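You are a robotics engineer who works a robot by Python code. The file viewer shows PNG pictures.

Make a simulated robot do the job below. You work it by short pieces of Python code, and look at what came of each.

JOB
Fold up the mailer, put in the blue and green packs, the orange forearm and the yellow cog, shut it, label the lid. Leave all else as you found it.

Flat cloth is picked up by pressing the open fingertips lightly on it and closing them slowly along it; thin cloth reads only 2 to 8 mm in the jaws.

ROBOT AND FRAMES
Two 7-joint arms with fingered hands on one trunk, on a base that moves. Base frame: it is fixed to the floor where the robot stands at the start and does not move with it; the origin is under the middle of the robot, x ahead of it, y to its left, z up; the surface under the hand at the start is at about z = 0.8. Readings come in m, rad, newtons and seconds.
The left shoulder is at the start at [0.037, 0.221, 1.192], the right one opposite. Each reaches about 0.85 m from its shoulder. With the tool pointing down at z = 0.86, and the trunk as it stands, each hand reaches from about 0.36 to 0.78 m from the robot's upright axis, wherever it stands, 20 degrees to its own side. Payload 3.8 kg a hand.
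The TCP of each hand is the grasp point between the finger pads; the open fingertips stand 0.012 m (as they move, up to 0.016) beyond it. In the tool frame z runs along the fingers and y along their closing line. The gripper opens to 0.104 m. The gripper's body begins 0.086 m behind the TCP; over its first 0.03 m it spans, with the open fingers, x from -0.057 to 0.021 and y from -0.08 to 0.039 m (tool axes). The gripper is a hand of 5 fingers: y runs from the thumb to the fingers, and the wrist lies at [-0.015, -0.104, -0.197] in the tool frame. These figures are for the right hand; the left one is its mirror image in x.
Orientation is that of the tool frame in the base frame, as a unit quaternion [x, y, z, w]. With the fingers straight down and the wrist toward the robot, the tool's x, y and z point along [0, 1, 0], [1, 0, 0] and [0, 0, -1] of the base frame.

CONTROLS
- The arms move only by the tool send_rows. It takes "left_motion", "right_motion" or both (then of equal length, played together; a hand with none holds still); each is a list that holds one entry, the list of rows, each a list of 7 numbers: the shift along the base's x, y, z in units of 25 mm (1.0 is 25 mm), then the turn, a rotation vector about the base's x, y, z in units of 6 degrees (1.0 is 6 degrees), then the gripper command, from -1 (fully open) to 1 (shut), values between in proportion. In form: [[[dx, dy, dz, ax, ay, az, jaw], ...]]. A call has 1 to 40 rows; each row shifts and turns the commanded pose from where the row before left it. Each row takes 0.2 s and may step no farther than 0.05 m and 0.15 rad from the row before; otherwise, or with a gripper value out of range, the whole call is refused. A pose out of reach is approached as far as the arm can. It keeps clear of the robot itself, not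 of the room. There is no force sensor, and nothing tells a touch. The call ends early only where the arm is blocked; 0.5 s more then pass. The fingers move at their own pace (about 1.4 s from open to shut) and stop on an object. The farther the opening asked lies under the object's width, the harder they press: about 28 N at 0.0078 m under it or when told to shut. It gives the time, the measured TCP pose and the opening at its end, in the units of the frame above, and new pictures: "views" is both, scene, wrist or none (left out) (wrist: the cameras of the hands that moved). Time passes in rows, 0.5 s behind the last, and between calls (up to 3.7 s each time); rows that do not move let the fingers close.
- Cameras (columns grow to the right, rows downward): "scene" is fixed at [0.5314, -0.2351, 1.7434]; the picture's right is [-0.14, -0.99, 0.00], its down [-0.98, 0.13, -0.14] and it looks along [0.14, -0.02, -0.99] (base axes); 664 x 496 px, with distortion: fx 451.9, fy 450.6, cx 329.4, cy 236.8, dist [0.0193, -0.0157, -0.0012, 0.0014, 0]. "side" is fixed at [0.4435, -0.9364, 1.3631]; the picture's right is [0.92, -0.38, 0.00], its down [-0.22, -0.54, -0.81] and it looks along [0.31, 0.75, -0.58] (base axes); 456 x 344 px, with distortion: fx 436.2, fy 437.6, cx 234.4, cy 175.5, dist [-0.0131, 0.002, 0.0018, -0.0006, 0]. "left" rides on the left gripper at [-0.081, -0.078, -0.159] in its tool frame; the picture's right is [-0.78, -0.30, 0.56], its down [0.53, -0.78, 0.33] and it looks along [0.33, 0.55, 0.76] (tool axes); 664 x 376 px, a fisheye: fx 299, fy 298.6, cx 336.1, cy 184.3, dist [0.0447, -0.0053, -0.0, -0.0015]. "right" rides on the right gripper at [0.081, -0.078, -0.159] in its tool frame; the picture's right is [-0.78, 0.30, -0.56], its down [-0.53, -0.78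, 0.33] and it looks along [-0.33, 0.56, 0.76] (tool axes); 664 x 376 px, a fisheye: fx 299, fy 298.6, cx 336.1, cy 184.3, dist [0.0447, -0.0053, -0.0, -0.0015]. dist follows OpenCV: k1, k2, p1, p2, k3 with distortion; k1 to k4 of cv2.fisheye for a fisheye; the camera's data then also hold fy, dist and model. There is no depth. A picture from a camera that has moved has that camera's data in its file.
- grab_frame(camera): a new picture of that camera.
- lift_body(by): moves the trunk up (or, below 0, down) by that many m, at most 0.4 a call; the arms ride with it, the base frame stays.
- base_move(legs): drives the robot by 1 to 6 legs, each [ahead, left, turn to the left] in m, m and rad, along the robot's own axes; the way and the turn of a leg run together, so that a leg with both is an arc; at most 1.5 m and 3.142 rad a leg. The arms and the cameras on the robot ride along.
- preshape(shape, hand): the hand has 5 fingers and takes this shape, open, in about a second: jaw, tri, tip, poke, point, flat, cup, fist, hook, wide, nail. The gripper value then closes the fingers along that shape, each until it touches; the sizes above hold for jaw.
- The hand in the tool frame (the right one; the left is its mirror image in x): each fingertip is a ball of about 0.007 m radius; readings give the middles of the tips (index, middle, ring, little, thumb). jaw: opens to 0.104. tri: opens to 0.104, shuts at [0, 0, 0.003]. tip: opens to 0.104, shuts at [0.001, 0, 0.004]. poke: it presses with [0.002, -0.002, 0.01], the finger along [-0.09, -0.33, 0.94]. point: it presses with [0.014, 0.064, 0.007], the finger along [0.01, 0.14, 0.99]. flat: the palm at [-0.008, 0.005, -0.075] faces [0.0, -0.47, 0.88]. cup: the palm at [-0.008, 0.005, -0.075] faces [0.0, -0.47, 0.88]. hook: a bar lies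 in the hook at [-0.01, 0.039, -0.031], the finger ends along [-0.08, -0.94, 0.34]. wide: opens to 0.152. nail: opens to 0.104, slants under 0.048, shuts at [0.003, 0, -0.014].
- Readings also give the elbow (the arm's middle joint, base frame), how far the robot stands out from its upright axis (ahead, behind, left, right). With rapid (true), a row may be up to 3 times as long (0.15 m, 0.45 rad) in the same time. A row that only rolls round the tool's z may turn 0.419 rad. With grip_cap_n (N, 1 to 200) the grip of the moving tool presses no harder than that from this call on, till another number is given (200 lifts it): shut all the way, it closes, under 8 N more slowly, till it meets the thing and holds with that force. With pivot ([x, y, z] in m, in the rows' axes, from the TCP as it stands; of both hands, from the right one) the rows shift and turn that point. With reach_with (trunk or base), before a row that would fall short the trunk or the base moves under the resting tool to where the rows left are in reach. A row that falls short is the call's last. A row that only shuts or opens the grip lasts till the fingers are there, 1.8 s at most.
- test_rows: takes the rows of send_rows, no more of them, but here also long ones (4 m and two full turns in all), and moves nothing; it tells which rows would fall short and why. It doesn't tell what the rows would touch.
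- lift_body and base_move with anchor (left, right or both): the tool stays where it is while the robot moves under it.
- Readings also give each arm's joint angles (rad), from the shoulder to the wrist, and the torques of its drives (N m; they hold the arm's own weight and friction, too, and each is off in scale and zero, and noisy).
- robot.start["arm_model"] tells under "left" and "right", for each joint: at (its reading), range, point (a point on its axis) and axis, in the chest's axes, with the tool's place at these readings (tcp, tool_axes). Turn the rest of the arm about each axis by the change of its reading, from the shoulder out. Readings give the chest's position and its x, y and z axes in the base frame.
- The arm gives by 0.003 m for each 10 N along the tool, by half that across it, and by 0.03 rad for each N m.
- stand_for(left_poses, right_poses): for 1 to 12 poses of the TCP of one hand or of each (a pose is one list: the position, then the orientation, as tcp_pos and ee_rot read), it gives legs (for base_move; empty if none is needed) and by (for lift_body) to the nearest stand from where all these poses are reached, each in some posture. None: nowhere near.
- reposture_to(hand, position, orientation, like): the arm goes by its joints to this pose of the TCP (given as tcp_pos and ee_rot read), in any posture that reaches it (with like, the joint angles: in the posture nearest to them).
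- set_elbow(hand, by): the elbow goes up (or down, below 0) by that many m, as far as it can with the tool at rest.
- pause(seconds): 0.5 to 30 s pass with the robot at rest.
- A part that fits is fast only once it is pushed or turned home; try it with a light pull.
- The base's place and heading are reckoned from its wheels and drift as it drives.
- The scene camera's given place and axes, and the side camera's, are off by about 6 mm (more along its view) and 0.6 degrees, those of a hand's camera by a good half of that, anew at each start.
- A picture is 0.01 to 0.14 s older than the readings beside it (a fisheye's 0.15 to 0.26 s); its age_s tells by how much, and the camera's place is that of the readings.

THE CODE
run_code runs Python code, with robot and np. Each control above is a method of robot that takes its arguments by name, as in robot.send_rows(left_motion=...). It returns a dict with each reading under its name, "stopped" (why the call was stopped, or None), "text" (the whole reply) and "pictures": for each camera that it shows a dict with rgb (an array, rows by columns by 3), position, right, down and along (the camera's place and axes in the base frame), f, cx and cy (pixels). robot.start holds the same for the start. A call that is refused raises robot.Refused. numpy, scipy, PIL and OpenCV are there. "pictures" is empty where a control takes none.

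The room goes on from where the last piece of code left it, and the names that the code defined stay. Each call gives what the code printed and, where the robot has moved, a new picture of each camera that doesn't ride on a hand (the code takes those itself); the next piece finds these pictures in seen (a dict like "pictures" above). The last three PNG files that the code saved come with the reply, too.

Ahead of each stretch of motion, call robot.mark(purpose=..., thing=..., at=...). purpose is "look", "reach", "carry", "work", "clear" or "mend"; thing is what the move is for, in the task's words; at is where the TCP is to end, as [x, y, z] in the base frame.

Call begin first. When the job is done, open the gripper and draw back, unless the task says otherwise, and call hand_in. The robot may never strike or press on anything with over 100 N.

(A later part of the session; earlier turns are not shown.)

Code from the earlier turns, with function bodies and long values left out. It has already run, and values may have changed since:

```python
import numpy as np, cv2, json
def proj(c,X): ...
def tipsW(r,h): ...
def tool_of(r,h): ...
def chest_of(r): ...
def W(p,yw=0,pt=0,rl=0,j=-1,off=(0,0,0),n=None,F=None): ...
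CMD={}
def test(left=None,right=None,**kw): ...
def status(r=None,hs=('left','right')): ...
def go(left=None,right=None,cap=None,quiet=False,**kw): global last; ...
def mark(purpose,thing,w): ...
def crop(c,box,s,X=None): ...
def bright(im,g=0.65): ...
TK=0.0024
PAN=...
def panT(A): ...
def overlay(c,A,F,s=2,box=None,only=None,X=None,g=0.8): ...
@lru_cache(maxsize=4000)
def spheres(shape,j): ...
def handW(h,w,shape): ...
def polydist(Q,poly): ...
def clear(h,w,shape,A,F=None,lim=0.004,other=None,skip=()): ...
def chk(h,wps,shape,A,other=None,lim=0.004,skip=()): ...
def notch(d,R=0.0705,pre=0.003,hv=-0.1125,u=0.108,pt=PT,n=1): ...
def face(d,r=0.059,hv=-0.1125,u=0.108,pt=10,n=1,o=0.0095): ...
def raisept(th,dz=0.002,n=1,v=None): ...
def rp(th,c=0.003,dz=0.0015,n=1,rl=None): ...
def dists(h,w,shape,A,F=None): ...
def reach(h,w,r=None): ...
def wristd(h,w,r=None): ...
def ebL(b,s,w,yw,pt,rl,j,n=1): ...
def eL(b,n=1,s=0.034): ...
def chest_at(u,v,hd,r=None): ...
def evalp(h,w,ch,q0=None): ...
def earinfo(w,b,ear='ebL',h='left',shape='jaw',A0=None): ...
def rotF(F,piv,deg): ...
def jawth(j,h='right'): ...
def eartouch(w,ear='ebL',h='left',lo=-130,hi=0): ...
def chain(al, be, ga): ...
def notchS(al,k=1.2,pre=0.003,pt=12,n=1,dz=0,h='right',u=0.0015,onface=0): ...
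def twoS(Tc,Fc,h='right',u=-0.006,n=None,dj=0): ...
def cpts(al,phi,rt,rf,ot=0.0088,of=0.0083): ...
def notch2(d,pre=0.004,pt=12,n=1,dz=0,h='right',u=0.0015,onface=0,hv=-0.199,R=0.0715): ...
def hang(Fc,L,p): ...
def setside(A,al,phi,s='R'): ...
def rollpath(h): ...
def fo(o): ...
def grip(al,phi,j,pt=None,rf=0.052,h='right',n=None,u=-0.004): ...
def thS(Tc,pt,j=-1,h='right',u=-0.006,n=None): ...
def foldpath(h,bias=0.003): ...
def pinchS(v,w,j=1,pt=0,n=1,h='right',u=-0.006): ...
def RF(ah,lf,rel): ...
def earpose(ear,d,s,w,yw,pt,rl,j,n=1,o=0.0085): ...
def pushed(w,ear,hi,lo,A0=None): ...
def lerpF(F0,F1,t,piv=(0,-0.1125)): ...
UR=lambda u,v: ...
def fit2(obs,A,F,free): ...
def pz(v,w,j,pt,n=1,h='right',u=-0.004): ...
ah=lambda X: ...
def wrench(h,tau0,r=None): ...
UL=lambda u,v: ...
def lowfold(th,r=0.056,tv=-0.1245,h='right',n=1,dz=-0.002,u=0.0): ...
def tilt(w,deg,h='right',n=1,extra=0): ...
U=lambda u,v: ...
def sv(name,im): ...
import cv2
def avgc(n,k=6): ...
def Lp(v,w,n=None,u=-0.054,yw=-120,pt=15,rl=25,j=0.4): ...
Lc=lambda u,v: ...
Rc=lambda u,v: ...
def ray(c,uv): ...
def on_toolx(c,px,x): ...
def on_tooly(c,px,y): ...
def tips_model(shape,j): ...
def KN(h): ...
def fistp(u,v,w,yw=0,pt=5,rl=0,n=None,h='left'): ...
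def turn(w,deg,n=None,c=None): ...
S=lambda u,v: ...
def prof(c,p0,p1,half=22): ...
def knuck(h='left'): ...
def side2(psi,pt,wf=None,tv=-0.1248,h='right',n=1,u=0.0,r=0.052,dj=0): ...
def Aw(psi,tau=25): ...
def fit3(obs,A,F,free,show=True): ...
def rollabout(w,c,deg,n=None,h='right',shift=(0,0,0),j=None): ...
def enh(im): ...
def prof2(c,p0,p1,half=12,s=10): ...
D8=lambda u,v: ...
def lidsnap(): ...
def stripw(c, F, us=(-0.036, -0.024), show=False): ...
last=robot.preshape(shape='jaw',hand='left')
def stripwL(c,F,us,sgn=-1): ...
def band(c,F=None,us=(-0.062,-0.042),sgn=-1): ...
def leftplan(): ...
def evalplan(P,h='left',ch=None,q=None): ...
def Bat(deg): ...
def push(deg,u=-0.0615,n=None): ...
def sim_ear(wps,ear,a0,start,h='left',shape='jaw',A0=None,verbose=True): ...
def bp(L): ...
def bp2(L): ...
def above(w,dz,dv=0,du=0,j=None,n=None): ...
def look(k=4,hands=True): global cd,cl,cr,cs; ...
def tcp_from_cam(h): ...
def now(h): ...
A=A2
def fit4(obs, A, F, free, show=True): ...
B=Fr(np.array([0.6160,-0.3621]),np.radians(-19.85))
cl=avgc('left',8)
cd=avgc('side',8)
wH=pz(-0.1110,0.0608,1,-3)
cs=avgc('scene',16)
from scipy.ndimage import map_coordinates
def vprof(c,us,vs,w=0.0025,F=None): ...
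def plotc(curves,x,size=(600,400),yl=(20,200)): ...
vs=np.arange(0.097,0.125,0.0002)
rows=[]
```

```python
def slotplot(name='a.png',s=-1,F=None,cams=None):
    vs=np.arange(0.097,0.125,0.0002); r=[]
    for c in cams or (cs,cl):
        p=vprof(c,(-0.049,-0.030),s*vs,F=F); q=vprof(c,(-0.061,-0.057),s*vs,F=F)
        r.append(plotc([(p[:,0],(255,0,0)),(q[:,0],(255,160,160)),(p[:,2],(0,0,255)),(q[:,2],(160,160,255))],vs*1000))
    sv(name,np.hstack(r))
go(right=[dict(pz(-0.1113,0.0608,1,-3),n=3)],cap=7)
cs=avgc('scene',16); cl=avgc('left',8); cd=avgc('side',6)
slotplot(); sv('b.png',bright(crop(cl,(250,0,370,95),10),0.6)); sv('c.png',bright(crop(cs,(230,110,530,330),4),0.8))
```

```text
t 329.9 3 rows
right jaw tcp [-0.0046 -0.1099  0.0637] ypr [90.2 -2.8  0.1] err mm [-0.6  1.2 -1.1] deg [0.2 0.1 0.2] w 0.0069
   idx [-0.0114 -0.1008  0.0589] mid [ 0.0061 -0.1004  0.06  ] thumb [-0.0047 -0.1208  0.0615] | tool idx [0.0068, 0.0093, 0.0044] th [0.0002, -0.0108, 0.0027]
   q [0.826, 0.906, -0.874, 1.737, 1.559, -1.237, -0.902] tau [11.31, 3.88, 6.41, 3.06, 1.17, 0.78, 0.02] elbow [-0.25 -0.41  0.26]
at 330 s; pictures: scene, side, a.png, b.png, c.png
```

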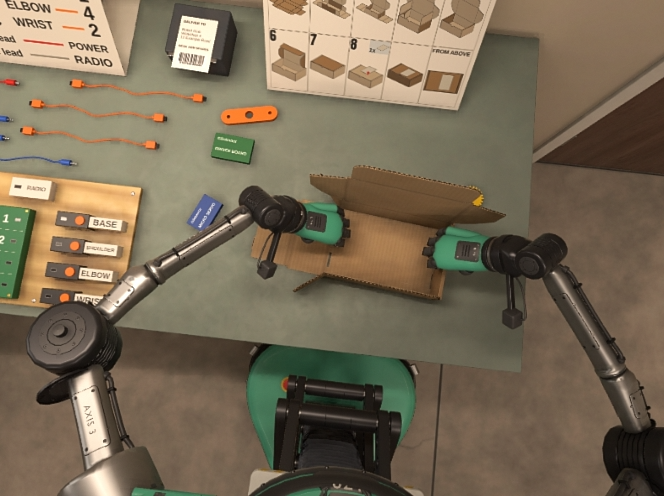

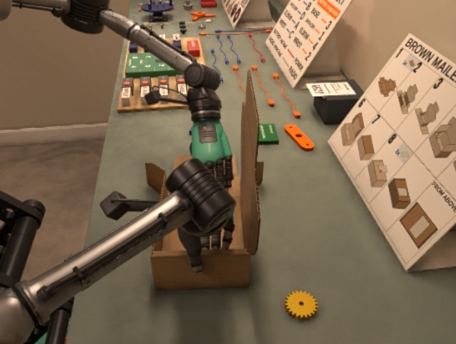

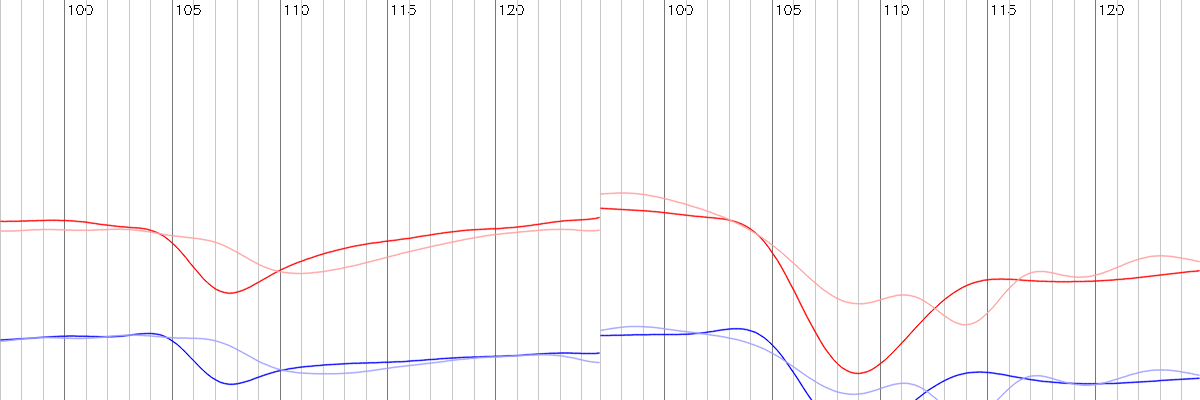

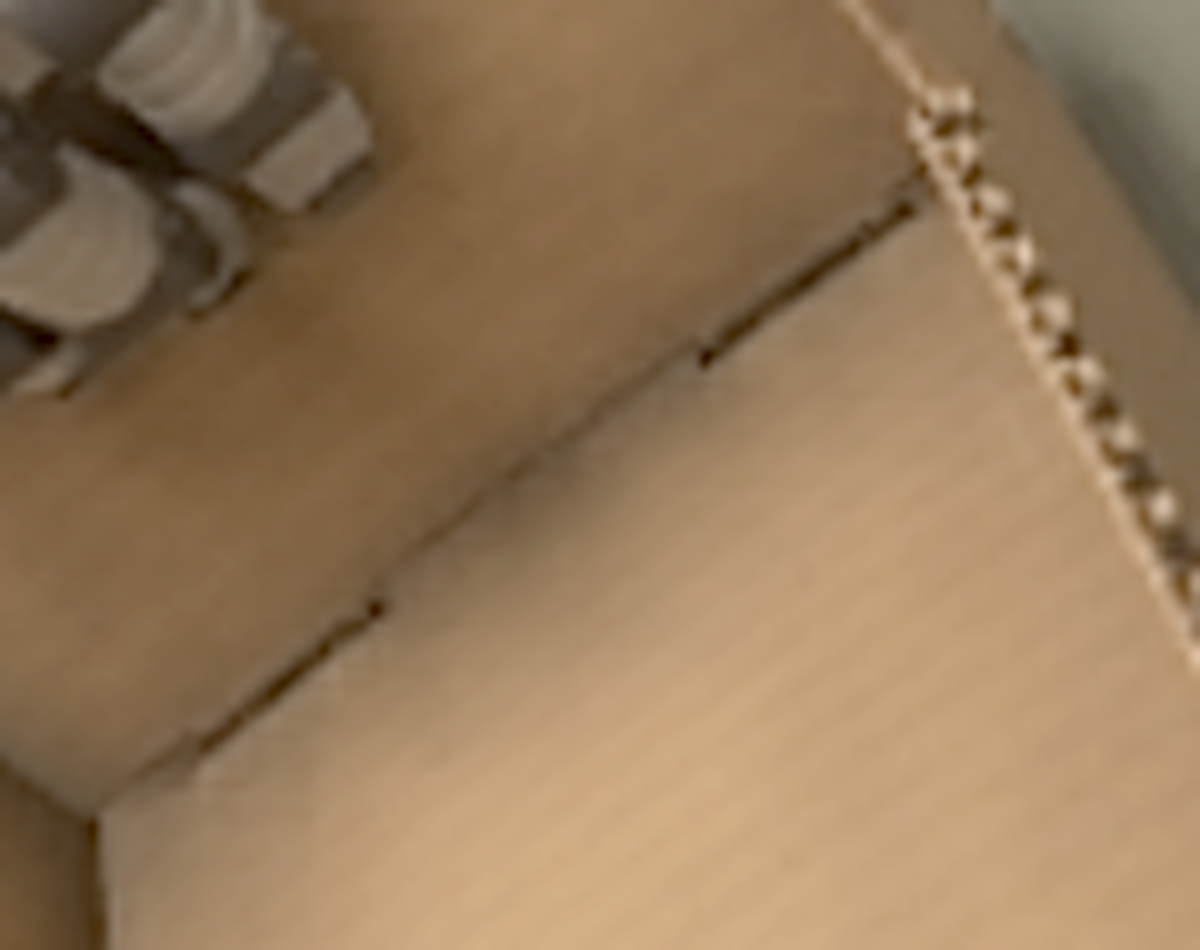

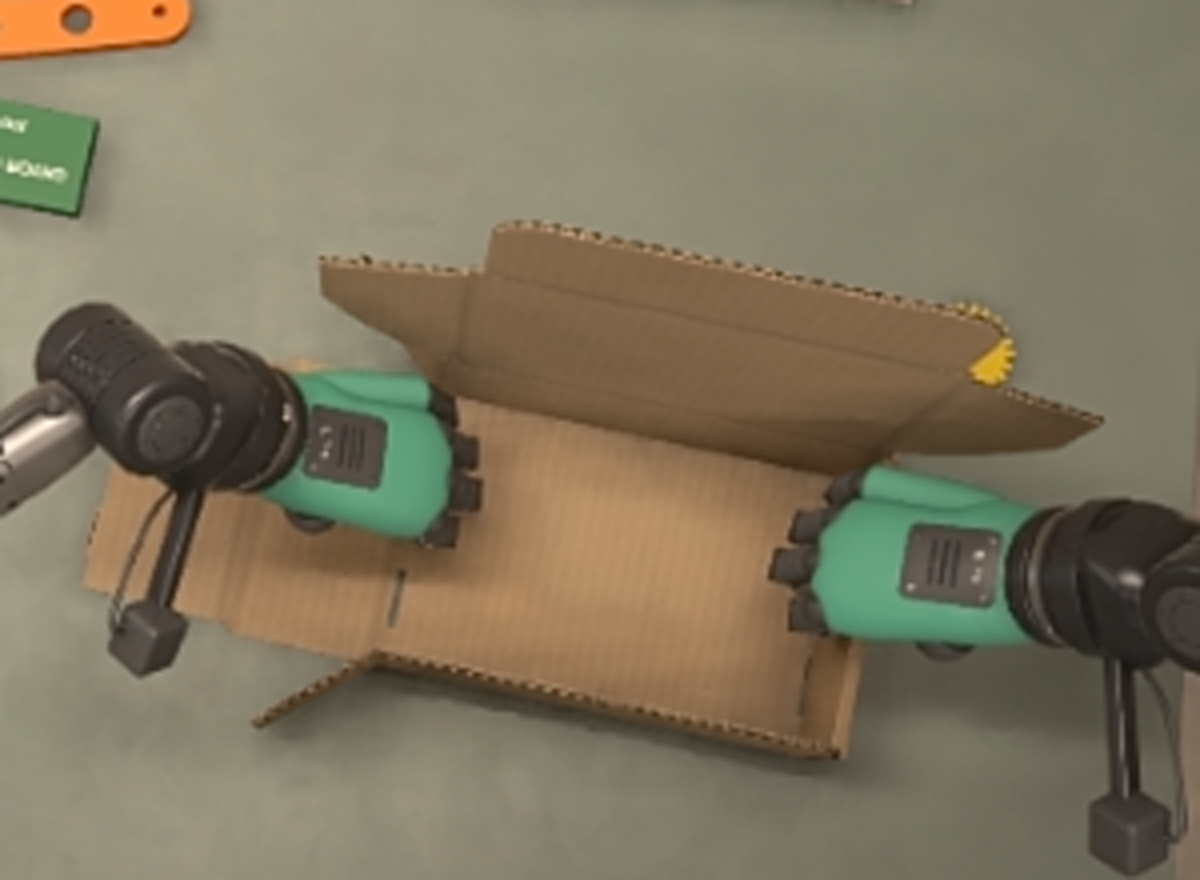

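```python
A=dict(A,front=89.5,back=90,oR=90.5,sR=89.5,iR=90,roll=0,h=0)
other=(dict(CMD['right'],j=0.87),'jaw')
for u in (-0.064,-0.060,-0.056,-0.052):
  for yw,pt,rl in ((-20,3,0),(-20,12,0),(-10,8,0)):
    w=fistp(u,-0.1095,0.083,yw,pt,rl); print(u,yw,pt,clear('left',w,'fist',A,lim=0.005,other=other))
nm,X,r=handW('left',fistp(-0.06,-0.1095,0.083,-20,3),'fist'); Xb=B.b(X); i=np.argsort(Xb[:,2]-r)[:14]
for k in i: print(nm[k],Xb[k].round(4),r[k])
```

```text
-0.064 -20 3 ['front:midP 2', 'efR:midP 3', 'oR:midP 3', 'sR:midP 1', 'iR:midP 1', 'OTHER palm/palm 9']
-0.064 -20 12 ['front:midM 0', 'efR:midP 3', 'oR:midP 3', 'sR:midP 0', 'iR:midP 0', 'OTHER palm/palm 18']
-0.064 -10 8 ['front:midP 1', 'efR:midP 3', 'oR:midP 3', 'sR:midP 0', 'iR:midP 0', 'OTHER palm/palm 18']
-0.06 -20 3 ['front:midM 2', 'efR:midP 3', 'oR:midP 3', 'sR:midP 1', 'iR:midP 1', 'OTHER palm/palm 6']
-0.06 -20 12 ['front:midM -0', 'efR:midP 3', 'oR:midP 3', 'sR:midP 0', 'iR:midP 0', 'OTHER palm/palm 14']
-0.06 -10 8 ['front:midM 1', 'efR:midP 3', 'oR:midP 3', 'sR:midP 0', 'iR:midP 0', 'OTHER palm/palm 14']
-0.056 -20 3 ['front:midM 3', 'efR:midP 4', 'oR:midP 3', 'sR:midP 1', 'iR:midP 1', 'OTHER palm/palm 2']
-0.056 -20 12 ['front:midM 1', 'efR:midP 3', 'oR:midP 3', 'sR:midP 0', 'iR:midP 0', 'OTHER palm/palm 10']
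-0.056 -10 8 ['front:midM 1', 'efR:midP 3', 'oR:midP 3', 'sR:midP 0', 'iR:midP 0', 'OTHER palm/palm 10']
-0.052 -20 3 ['front:midM 4', 'efR:midP 4', 'oR:midP 3', 'sR:midP 1', 'iR:midP 1', 'OTHER palm/palm -2']
-0.052 -20 12 ['front:midM 0', 'efR:midP 3', 'oR:midP 3', 'sR:midP 0', 'iR:midP 0', 'OTHER palm/palm 6']
-0.052 -10 8 ['front:midM 2', 'efR:midP 3', 'oR:midP 3', 'sR:midP 0', 'iR:midP 0', 'OTHER palm/palm 6']
thP [-0.0919 -0.1271  0.0749] 0.009
thT [-0.0919 -0.1271  0.0749] 0.009
thT [-0.0851 -0.1306  0.0746] 0.008666666666666666
thT [-0.0782 -0.134   0.0743] 0.008333333333333333
thT [-0.0714 -0.1375  0.074 ] 0.008
thP [-0.0946 -0.1245  0.0825] 0.0095
midM [-0.0638 -0.1077  0.0866] 0.009
midP [-0.0638 -0.1077  0.0866] 0.009
midM [-0.0732 -0.1045  0.0883] 0.008666666666666666
thP [-0.0972 -0.1219  0.0901] 0.009999999999999998
idxP [-0.073  -0.122   0.0896] 0.009
idxM [-0.073  -0.122   0.0896] 0.009
midM [-0.0826 -0.1014  0.0899] 0.008333333333333333
ringM [-0.0617 -0.0908  0.0919] 0.009
at 330 s; pictures: none, as the robot has not moved
```

```python
n2,X2,r2=handW('right',*other); T=panT(A)
def fistscore(u,yw,pt,rl,v=-0.1105):
    w=fistp(u,v,0.083,yw,pt,rl); nm,X,r=handW('left',w,'fist'); Xb=B.b(X)
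    k0=[i for i,n in enumerate(nm) if n=='midP']; k0=min(k0,key=lambda i:Xb[i,2])
    sh=np.array([u,v,0.0765+r[k0]])-Xb[k0]; Xb=Xb+sh; w['p']=w['p']+B.R@sh; X=X+B.R@sh
    out={}
    for k in ('front','oR','sR','iR','lid','dR'):
        d=polydist((Xb-T[k][1])@T[k][0],PAN[k][3])-r-TK/2
        if k!='front': d=np.where(np.linalg.norm(Xb-Xb[k0],axis=1)<0.011,1,d)
        out[k]=(d.min(),nm[d.argmin()])
    d=np.linalg.norm(X[:,None]-X2,axis=2)-r[:,None]-r2
    return out,d.min(),w
res=[]
for u in (-0.060,-0.056,-0.052,-0.048):
  for yw in (-60,-45,-30,-20,-10,0,10):
    for pt in (-8,-3,3,8):
      for rl in (-12,0,12):
        o,dh,w=fistscore(u,yw,pt,rl); m=min(v[0] for v in o.values())
        res.append((min(m,dh-0.004),u,yw,pt,rl,round(dh*1000,1),{k:(round(v[0]*1000,1),v[1]) for k,v in o.items() if v[0]<0.006}))
res.sort(key=lambda x:-x[0])
for r_ in res[:14]: print(round(r_[0]*1000,1),r_[1:])
```

```text
3.0 (-0.056, 10, 3, 0, np.float64(8.3), {'front': (np.float64(3.0), 'midM'), 'oR': (np.float64(3.6), 'midM'), 'sR': (np.float64(4.1), 'midM'), 'iR': (np.float64(5.8), 'midM')})
2.9 (-0.056, 10, 3, -12, np.float64(7.4), {'front': (np.float64(2.9), 'midM'), 'oR': (np.float64(3.8), 'midM'), 'sR': (np.float64(4.2), 'midM'), 'iR': (np.float64(5.6), 'midM')})
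2.9 (-0.056, 10, 3, 12, np.float64(8.2), {'front': (np.float64(2.9), 'midM'), 'oR': (np.float64(3.4), 'midM'), 'sR': (np.float64(3.9), 'midM'), 'iR': (np.float64(5.9), 'midM')})
2.8 (-0.06, 10, -3, 0, np.float64(6.9), {'front': (np.float64(2.8), 'midM')})
2.7 (-0.056, 0, 3, 12, np.float64(7.0), {'front': (np.float64(2.7), 'midM'), 'oR': (np.float64(4.0), 'midM'), 'sR': (np.float64(4.1), 'midM'), 'iR': (np.float64(4.8), 'midM')})
2.2 (-0.056, -10, 3, 12, np.float64(6.2), {'front': (np.float64(2.6), 'midM'), 'oR': (np.float64(3.8), 'idxP'), 'sR': (np.float64(3.8), 'idxP'), 'iR': (np.float64(4.2), 'midM')})
1.9 (-0.06, 0, -3, 12, np.float64(5.9), {'front': (np.float64(2.6), 'midM'), 'oR': (np.float64(4.8), 'idxP'), 'sR': (np.float64(4.8), 'idxP')})
1.8 (-0.06, 10, 3, 0, np.float64(12.2), {'front': (np.float64(1.8), 'midM'), 'oR': (np.float64(4.2), 'midM'), 'sR': (np.float64(5.8), 'midM')})
1.8 (-0.06, 10, 3, -12, np.float64(10.7), {'front': (np.float64(1.8), 'midM'), 'oR': (np.float64(4.4), 'midM'), 'sR': (np.float64(5.9), 'midM')})
1.7 (-0.06, -20, 3, 12, np.float64(6.1), {'front': (np.float64(1.7), 'midM'), 'oR': (np.float64(2.8), 'idxP'), 'sR': (np.float64(2.8), 'idxP'), 'iR': (np.float64(5.9), 'midM')})
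1.7 (-0.06, -10, 3, 0, np.float64(6.0), {'front': (np.float64(1.7), 'midM')})
1.7 (-0.06, 0, 3, -12, np.float64(8.4), {'front': (np.float64(1.7), 'midM'), 'oR': (np.float64(5.3), 'midM')})
1.7 (-0.06, 10, 3, 12, np.float64(11.9), {'front': (np.float64(1.7), 'midM'), 'oR': (np.float64(3.9), 'midM'), 'sR': (np.float64(4.8), 'idxP')})
1.7 (-0.06, 0, 3, 0, np.float64(9.2), {'front': (np.float64(1.7), 'midM'), 'oR': (np.float64(5.0), 'midM')})
at 330 s; pictures: none, as the robot has not moved
```

```python
print(sorted(set(n2)))
ch=chest_of(last)
for u,yw,pt,rl in [(-0.056,10,3,0),(-0.056,4,3,4),(-0.057,0,3,4),(-0.056,8,3,-8),(-0.064,-20,3,0)]:
    o,dh,w=fistscore(u,yw,pt,rl); q=None
    for ww in [W((-0.03,0.075,0.115),-72),fistp(-0.066,-0.04,0.135,-35),w]:
        e=evalp('left',ww,ch,q); q=e[3]
    nm,X,r=handW('left',w,'fist'); d=np.linalg.norm(X[:,None]-X2,axis=2)-r[:,None]-r2
    ic=[i for i,n in enumerate(nm) if 'cam' in n or 'stalk' in n]; ic2=[i for i,n in enumerate(n2) if 'cam' in n or 'stalk' in n]
    print(u,yw,pt,rl,'ik',round(e[0]*1000,1),round(e[1],2),e[2],'wr',round(wristd('left',w),3),'dh',round(dh*1000,1),'cams',round(d[ic].min()*1000) if ic else None,round(d[:,ic2].min()*1000) if ic2 else None,o['front'],B.b(w['p']+w['R']@KN('left')).round(4),np.round(q,2))
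```

```text
['cam', 'idxM', 'idxP', 'idxT', 'litM', 'litP', 'litT', 'midM', 'midP', 'midT', 'palm', 'ringM', 'ringP', 'ringT', 'stalk', 'thB', 'thP', 'thT', 'wrist']
-0.056 10 3 0 ik 0.0 0.24 1 wr 0.477 dh 8.3 cams 19 19 (np.float64(0.002961750118451619), 'midM') [-0.0517 -0.1102  0.0819] [ 0.66 -0.17 -1.24  1.59 -0.19 -1.75  1.27]
-0.056 4 3 4 ik 0.0 0.25 1 wr 0.475 dh 6.5 cams 29 29 (np.float64(0.002782301447246071), 'midM') [-0.0517 -0.1104  0.0819] [ 0.69 -0.15 -1.26  1.6  -0.16 -1.74  1.17]
-0.057 0 3 4 ik 0.0 0.29 1 wr 0.467 dh 6.3 cams 34 34 (np.float64(0.002949034359892683), 'midM') [-0.0528 -0.1107  0.0819] [ 0.69 -0.11 -1.26  1.64 -0.13 -1.71  1.13]
-0.056 8 3 -8 ik 0.0 0.32 1 wr 0.456 dh 7.5 cams 14 14 (np.float64(0.002895646340458219), 'midM') [-0.0517 -0.1108  0.082 ] [ 0.63 -0.09 -1.22  1.69 -0.16 -1.64  1.31]
-0.064 -20 3 0 ik 0.0 0.48 1 wr 0.429 dh 5.3 cams 63 63 (np.float64(0.0008226411034660851), 'midM') [-0.0602 -0.1123  0.0819] [ 0.73  0.08 -1.27  1.82  0.1  -1.47  0.93]
at 330 s; pictures: none, as the robot has not moved
```

```python
up1=dict(CMD['left']); up1['p']=up1['p']+B.R@np.array([0,-0.003,0.035]); up1['n']=2; up1['j']=0.55
l1=W((-0.03,0.070,0.120),-66,j=0.55)
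hov=fistp(-0.0528,-0.1130,0.106,0,3,4)
mark('reach','mailer: top strip of the right wall',hov)
go(left=[up1,l1])
last=robot.preshape(shape='fist',hand='left'); CMD['left']['j']=-1
status(hs=['left'])
p,Rq=tool_of(last,'left'); off=p-CMD['left']['p']; print(B.R.T@off)
cs=avgc('scene',4); sv('a.png',bright(crop(cs,(230,110,530,330),4),0.8))
ws=[fistp(-0.058,-0.035,0.135,-30,3,0),fistp(-0.058,-0.095,0.122,-6,3,3),hov]
chk('left',ws,'fist',A,other=other,lim=0.008); test(left=ws);
```

```text
t 332.1 6 rows
left jaw tcp [-0.0276  0.0696  0.1188] ypr [-66.4   0.2  -0.1] err mm [ 2.4 -0.4 -1.2] deg [-0.3  0.  -0.4] w 0.0237
   idx [-0.0249  0.0498  0.115 ] mid [-0.0093  0.0559  0.1152] thumb [-0.036   0.0878  0.116 ] | tool idx [-0.0055, 0.0192, 0.0039] th [-0.0004, -0.0201, 0.0027]
   q [1.492, 0.768, -1.602, 1.887, 1.51, -0.822, -0.169] tau [13.9, 1.16, 8.02, -0.44, -0.09, 0.59, 0.08] elbow [-0.25  0.44  0.36]
left fist tcp [-0.0276  0.0697  0.1187] ypr [-66.4   0.2  -0.1] err mm [ 2.4 -0.3 -1.3] deg [-0.3  0.  -0.4] w 0.0
   idx [-0.0353  0.0712  0.1741] mid [-0.0209  0.0804  0.1739] thumb [-0.043   0.0292  0.1384] | tool idx [-0.0066, -0.0043, -0.0554] th [-0.0304, 0.031, -0.0195]
   q [1.492, 0.768, -1.602, 1.887, 1.51, -0.822, -0.169] tau [13.94, 1.74, 7.78, -0.1, -0.06, 0.64, 0.1] elbow [-0.25  0.44  0.36]
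[ 0.0024 -0.0003 -0.0013]
6 ['OTHER midP/palm 18']
7 ['OTHER palm/palm 12']
8 ['OTHER palm/palm 7']
9 ['OTHER palm/palm 1']
10 rows: every row is in reach
left fingertips at the last pose, as now bent (base frame): [[0.495, -0.459, 0.926], [0.497, -0.442, 0.928], [0.5, -0.427, 0.934], [0.505, -0.415, 0.936], [0.523, -0.491, 0.893]]
at 334 s; pictures: scene, side, a.png
```

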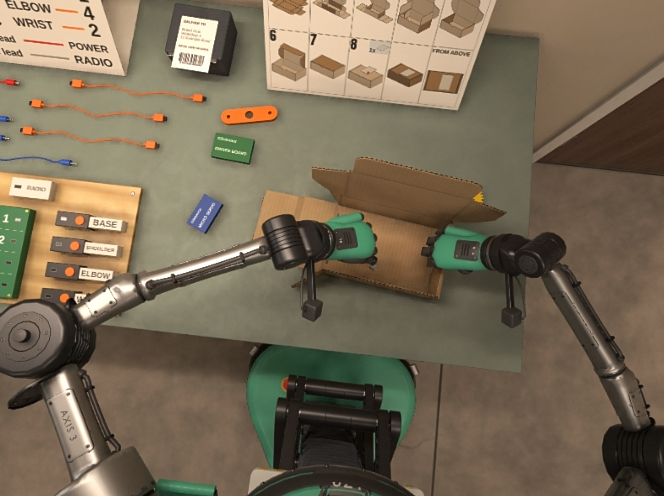

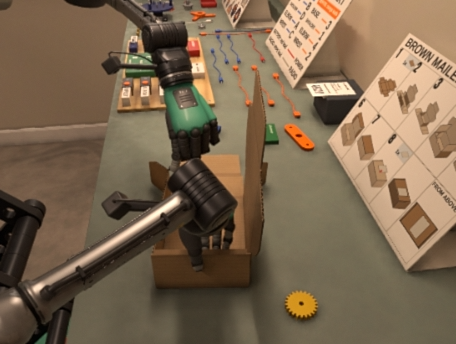

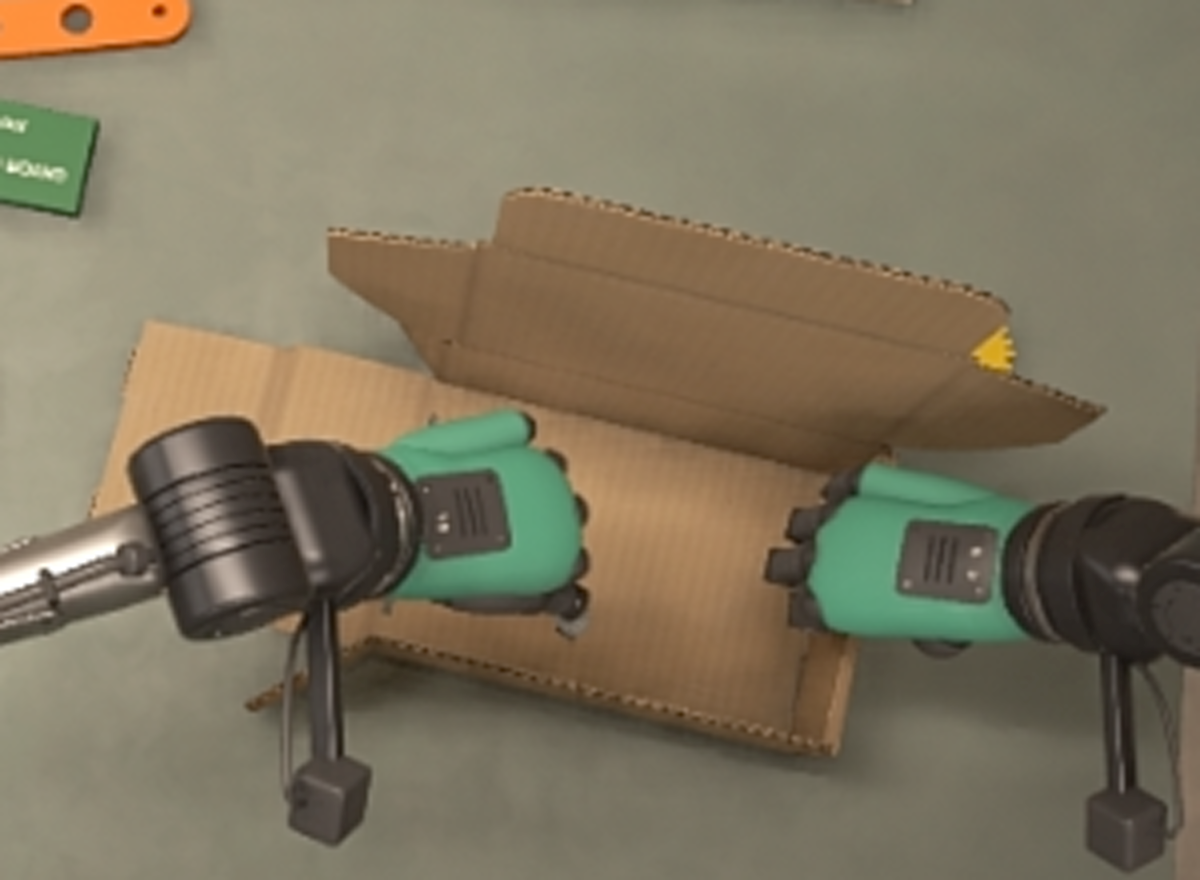

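```python
CMD['left']['p']=CMD['left']['p']+B.R@np.array([0.002,-0.0003,-0.001])
cs=avgc('scene',8); cd=avgc('side',6); cr=avgc('right',6); cl=avgc('left',6)
sv('b.png',bright(crop(cd,(110,60,320,300),4.5),0.8)); sv('c.png',np.vstack([crop(cl,(0,0,664,376),1.8),crop(cr,(0,0,664,376),1.8)]))
obs=[(cs,'front',(-0.149,0.1125),S(370,641)),(cs,'front',(-0.149,-0.1125),S(828,746)),(cs,'oR',(-0.0755,-0.191),S(838,753)),(cs,'iL',(0.068,0.2705),S(147,321)),(cs,'oL',(0.0755,0.191),S(298,345)),
(cs,'tuck',(0.293,0.1),S(493,245)),(cs,'dR',(0.2645,-0.17),S(1106,410)),(cs,'dL',(0.2645,0.17),S(328,230)),(cs,'back',(0.148,0.1045),S(449,342))]
A2,F2=fit3(obs,A,B,['front','back'])
print(B.b(np.r_[F2.cen,0.799]),F2.b(tipsW(last,'right')))
sv('a.png',overlay(cs,A2,F2,4,(230,110,530,330)))
```

```text
cen [ 0.6189 -0.3613] yaw -21.1 {'front': 89.6, 'back': 86.5} res [ 0.3 -0.5  0.6  0.7 -0.4  0.   0.2  0.4 -0.7 -0.4 -1.2 -0.3 -0.4 -0.1 -0.6 -0.   2.6  0.2]
[0.0025 0.0018 0.    ] [[-0.0093 -0.1032  0.0572]
 [ 0.0057 -0.1036  0.0593]
 [ 0.024  -0.1031  0.0618]
 [ 0.0386 -0.1029  0.0739]
 [-0.0037 -0.1233  0.0598]]
at 334 s; pictures: b.png, c.png, a.png
```

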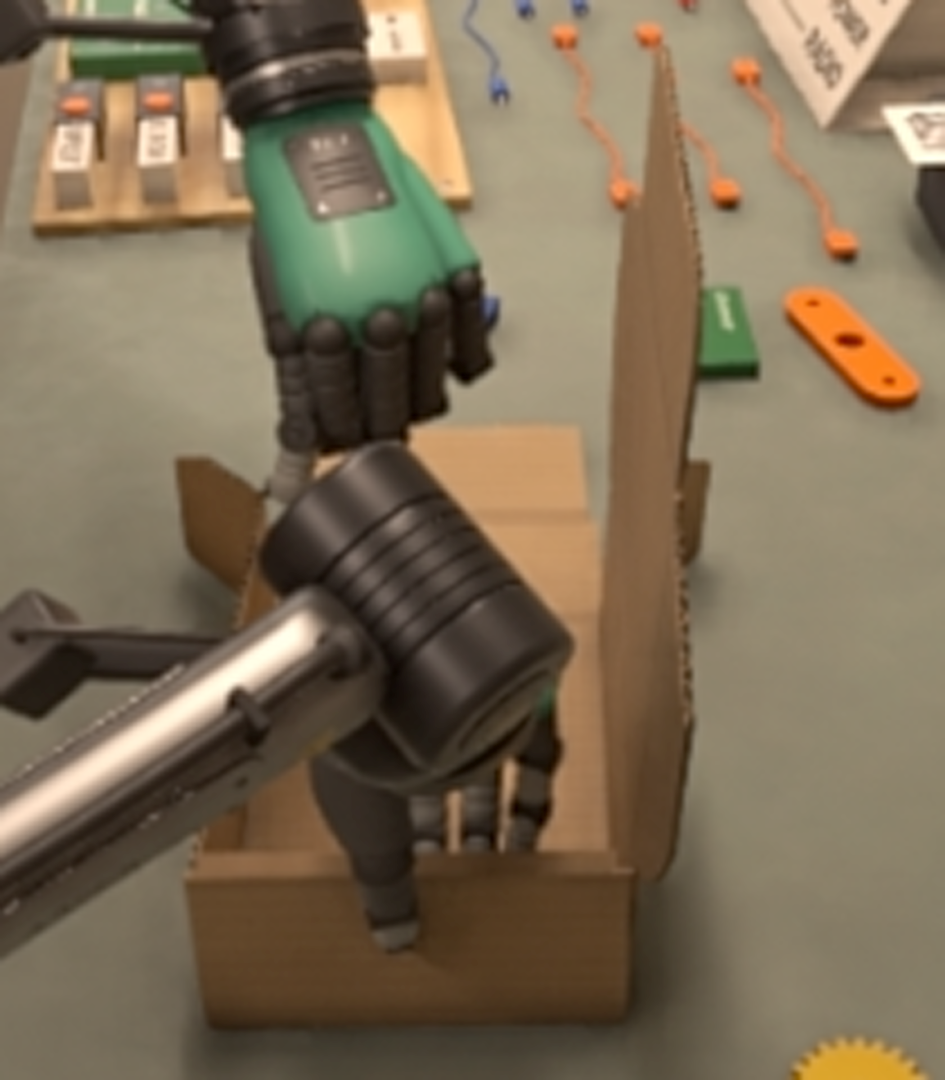

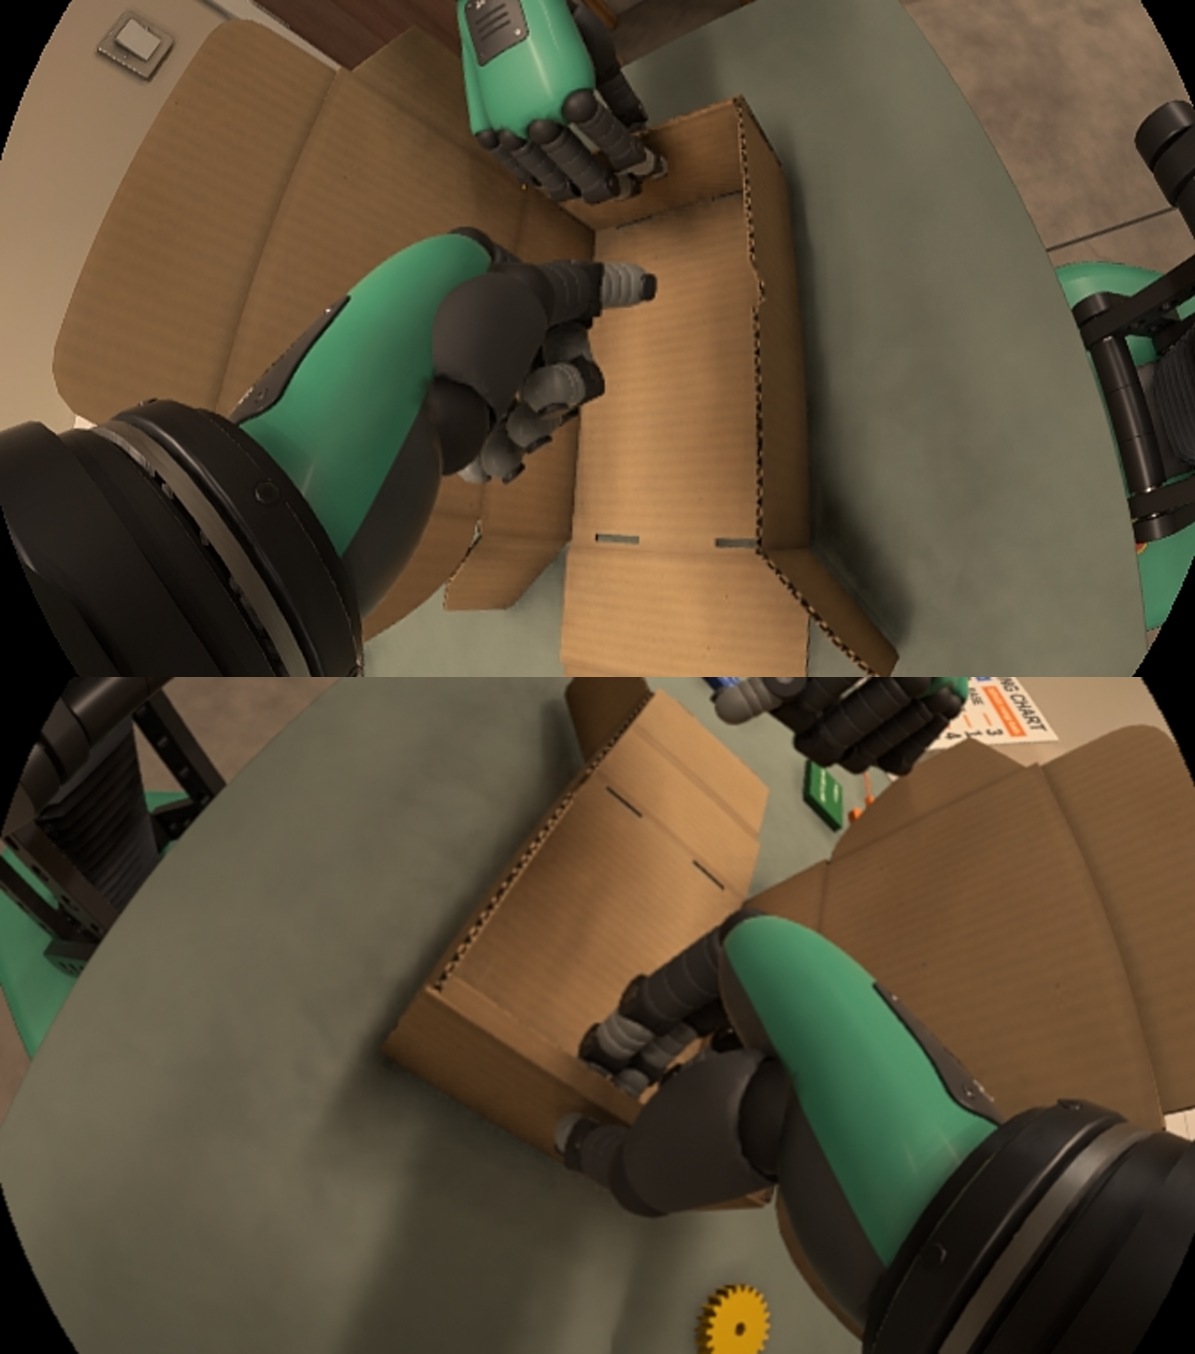

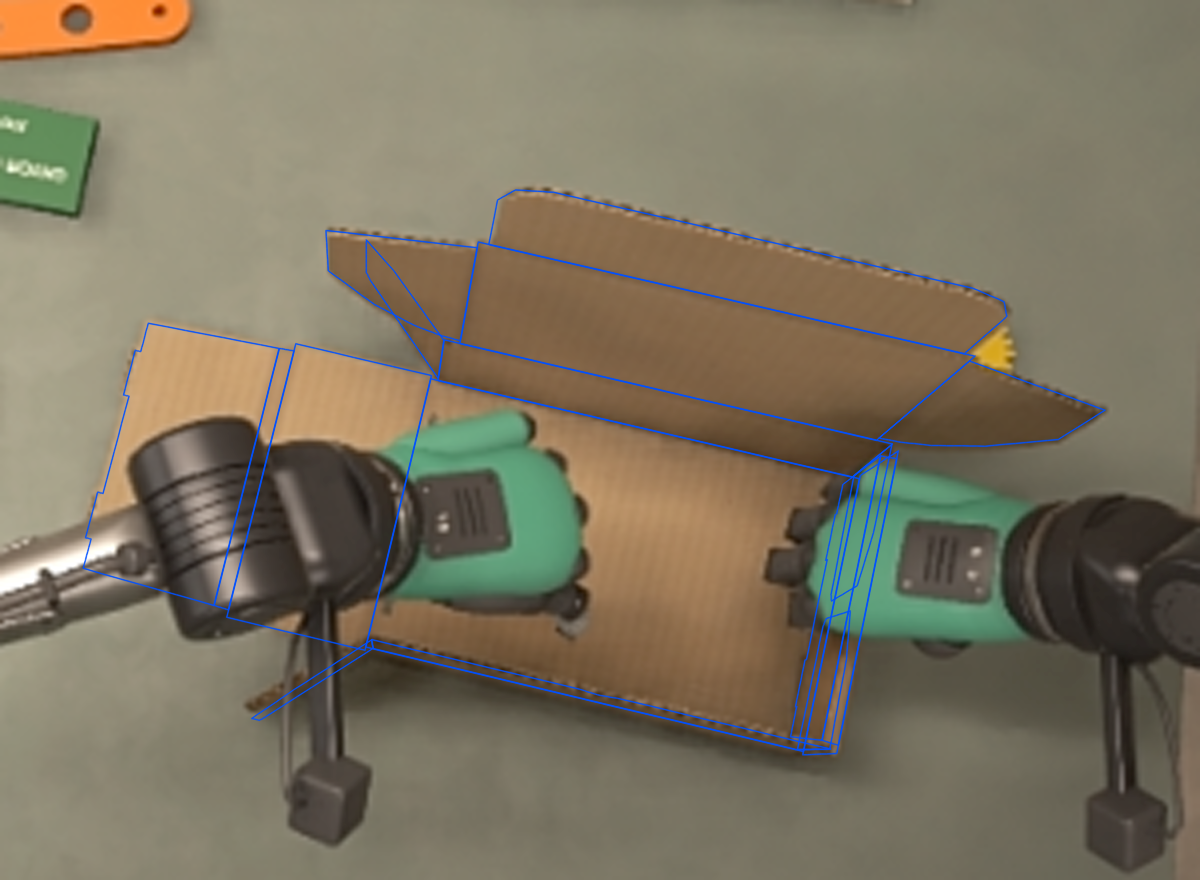

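```python
B=F2; A=A2
pR,RqR=tool_of(last,'right'); other=(dict(p=0.5*(pR+CMD['right']['p']),R=RqR.as_matrix(),j=0.87),'jaw')
print(B.b(other[0]['p']))
ws=[fistp(-0.060,-0.035,0.135,-30,3,0,n=5),fistp(-0.066,-0.098,0.124,-6,4,3,n=3),fistp(-0.0605,-0.1125,0.110,1,4,4,n=1),fistp(-0.0595,-0.1130,0.106,1,4,4,n=1),fistp(-0.0545,-0.1105,0.086,1,4,4,n=1),fistp(-0.0535,-0.1080,0.067,1,4,4,n=1)]
chk('left',ws[:-1],'fist',A,other=other,lim=0.006); print(clear('left',fistp(-0.054,-0.110,0.082,1,4,4),'fist',A,other=other,lim=0.005)); test(left=ws);
```

```text
[-0.0039 -0.1127  0.0634]
7 ['OTHER palm/palm 17']
8 ['OTHER palm/palm 9']
9 ['OTHER palm/palm 8']
10 ['front:midM 6', 'oR:midP 5', 'sR:midP 4', 'iR:midP 4', 'OTHER palm/palm 8']
['front:midM 2', 'efR:midP 2', 'oR:midP 1', 'sR:midP -0', 'iR:midP -0', 'OTHER palm/palm 8']
12 rows: every row is in reach
left fingertips at the last pose, as now bent (base frame): [[0.496, -0.45, 0.888], [0.498, -0.433, 0.889], [0.5, -0.418, 0.895], [0.505, -0.406, 0.897], [0.523, -0.483, 0.855]]
at 334 s; pictures: scene, side
```

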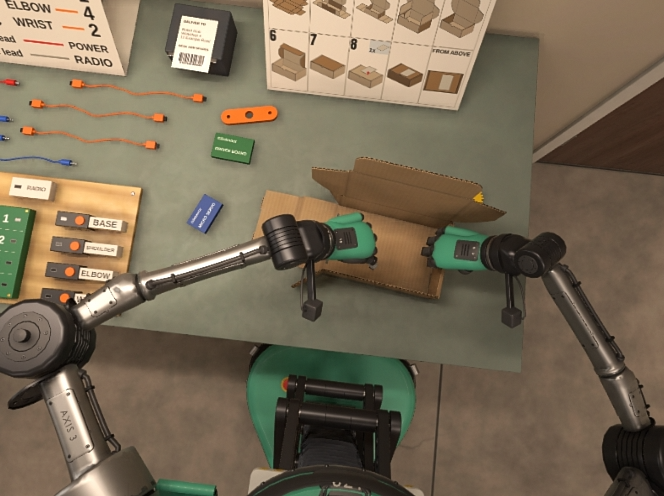

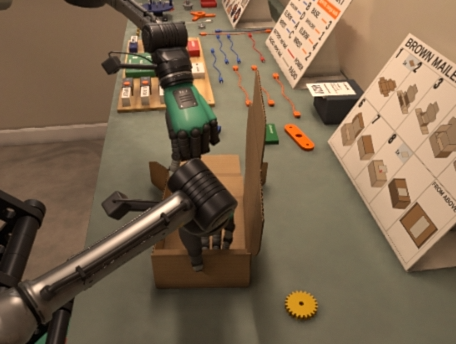

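```python
go(left=ws[:4],quiet=True)
k=knuck(); e=k-np.array([-0.0595,-0.1130,0.106]); print('hover err',e*1000)
e=np.clip(e*0.7,-0.003,0.003)
ws2=[fistp(-0.0545-e[0],-0.1105-e[1],0.086-e[2],1,4,4,n=1),fistp(-0.0535-e[0],-0.1080-e[1],0.067-e[2],1,4,4,n=1)]
mark('work','mailer: press the right strip down so the tabs click in',ws2[-1])
go(left=ws2); print('knuckle',knuck()); status(hs=['right'])
look(6)
```

```text
hover err [-0.2932 -1.0733  0.6938]
t 337.1 2 rows
left fist tcp [-0.0735 -0.1195  0.0539] ypr [1.  6.1 3.6] err mm [ 0.6 -5.1 18.5] deg [-0.4 -2.1 -0.2] w 0.0962
   idx [-0.0845 -0.1294  0.1108] mid [-0.0882 -0.1133  0.1123] thumb [-0.0576 -0.1407  0.0744] | tool idx [-0.0061, -0.0049, -0.0582] th [-0.0201, 0.0178, -0.02]
   q [1.162, -0.038, -1.651, 1.674, 0.319, -1.655, 1.574] tau [-1.0, 4.44, -5.56, -3.89, 4.06, 0.24, 0.03] elbow [-0.21  0.21  0.25]
knuckle [-0.0539 -0.1122  0.0857]
right jaw tcp [-0.0042 -0.1121  0.0626] ypr [91.4 -2.9  0.2] err mm [-0.2  0.9 -2.2] deg [0.1 0.2 0.1] w 0.004
   idx [-0.0103 -0.1031  0.0576] mid [ 0.0061 -0.1019  0.0587] thumb [-0.0036 -0.1233  0.0602] | tool idx [0.0059, 0.0094, 0.0045] th [-0.0003, -0.0111, 0.003]
   q [0.824, 0.904, -0.876, 1.731, 1.557, -1.236, -0.906] tau [11.25, 5.53, 6.06, 3.01, 1.11, 0.13, 0.1] elbow [-0.24 -0.41  0.26]
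at 337 s; pictures: scene, side, a.png, b.png, c.png
```

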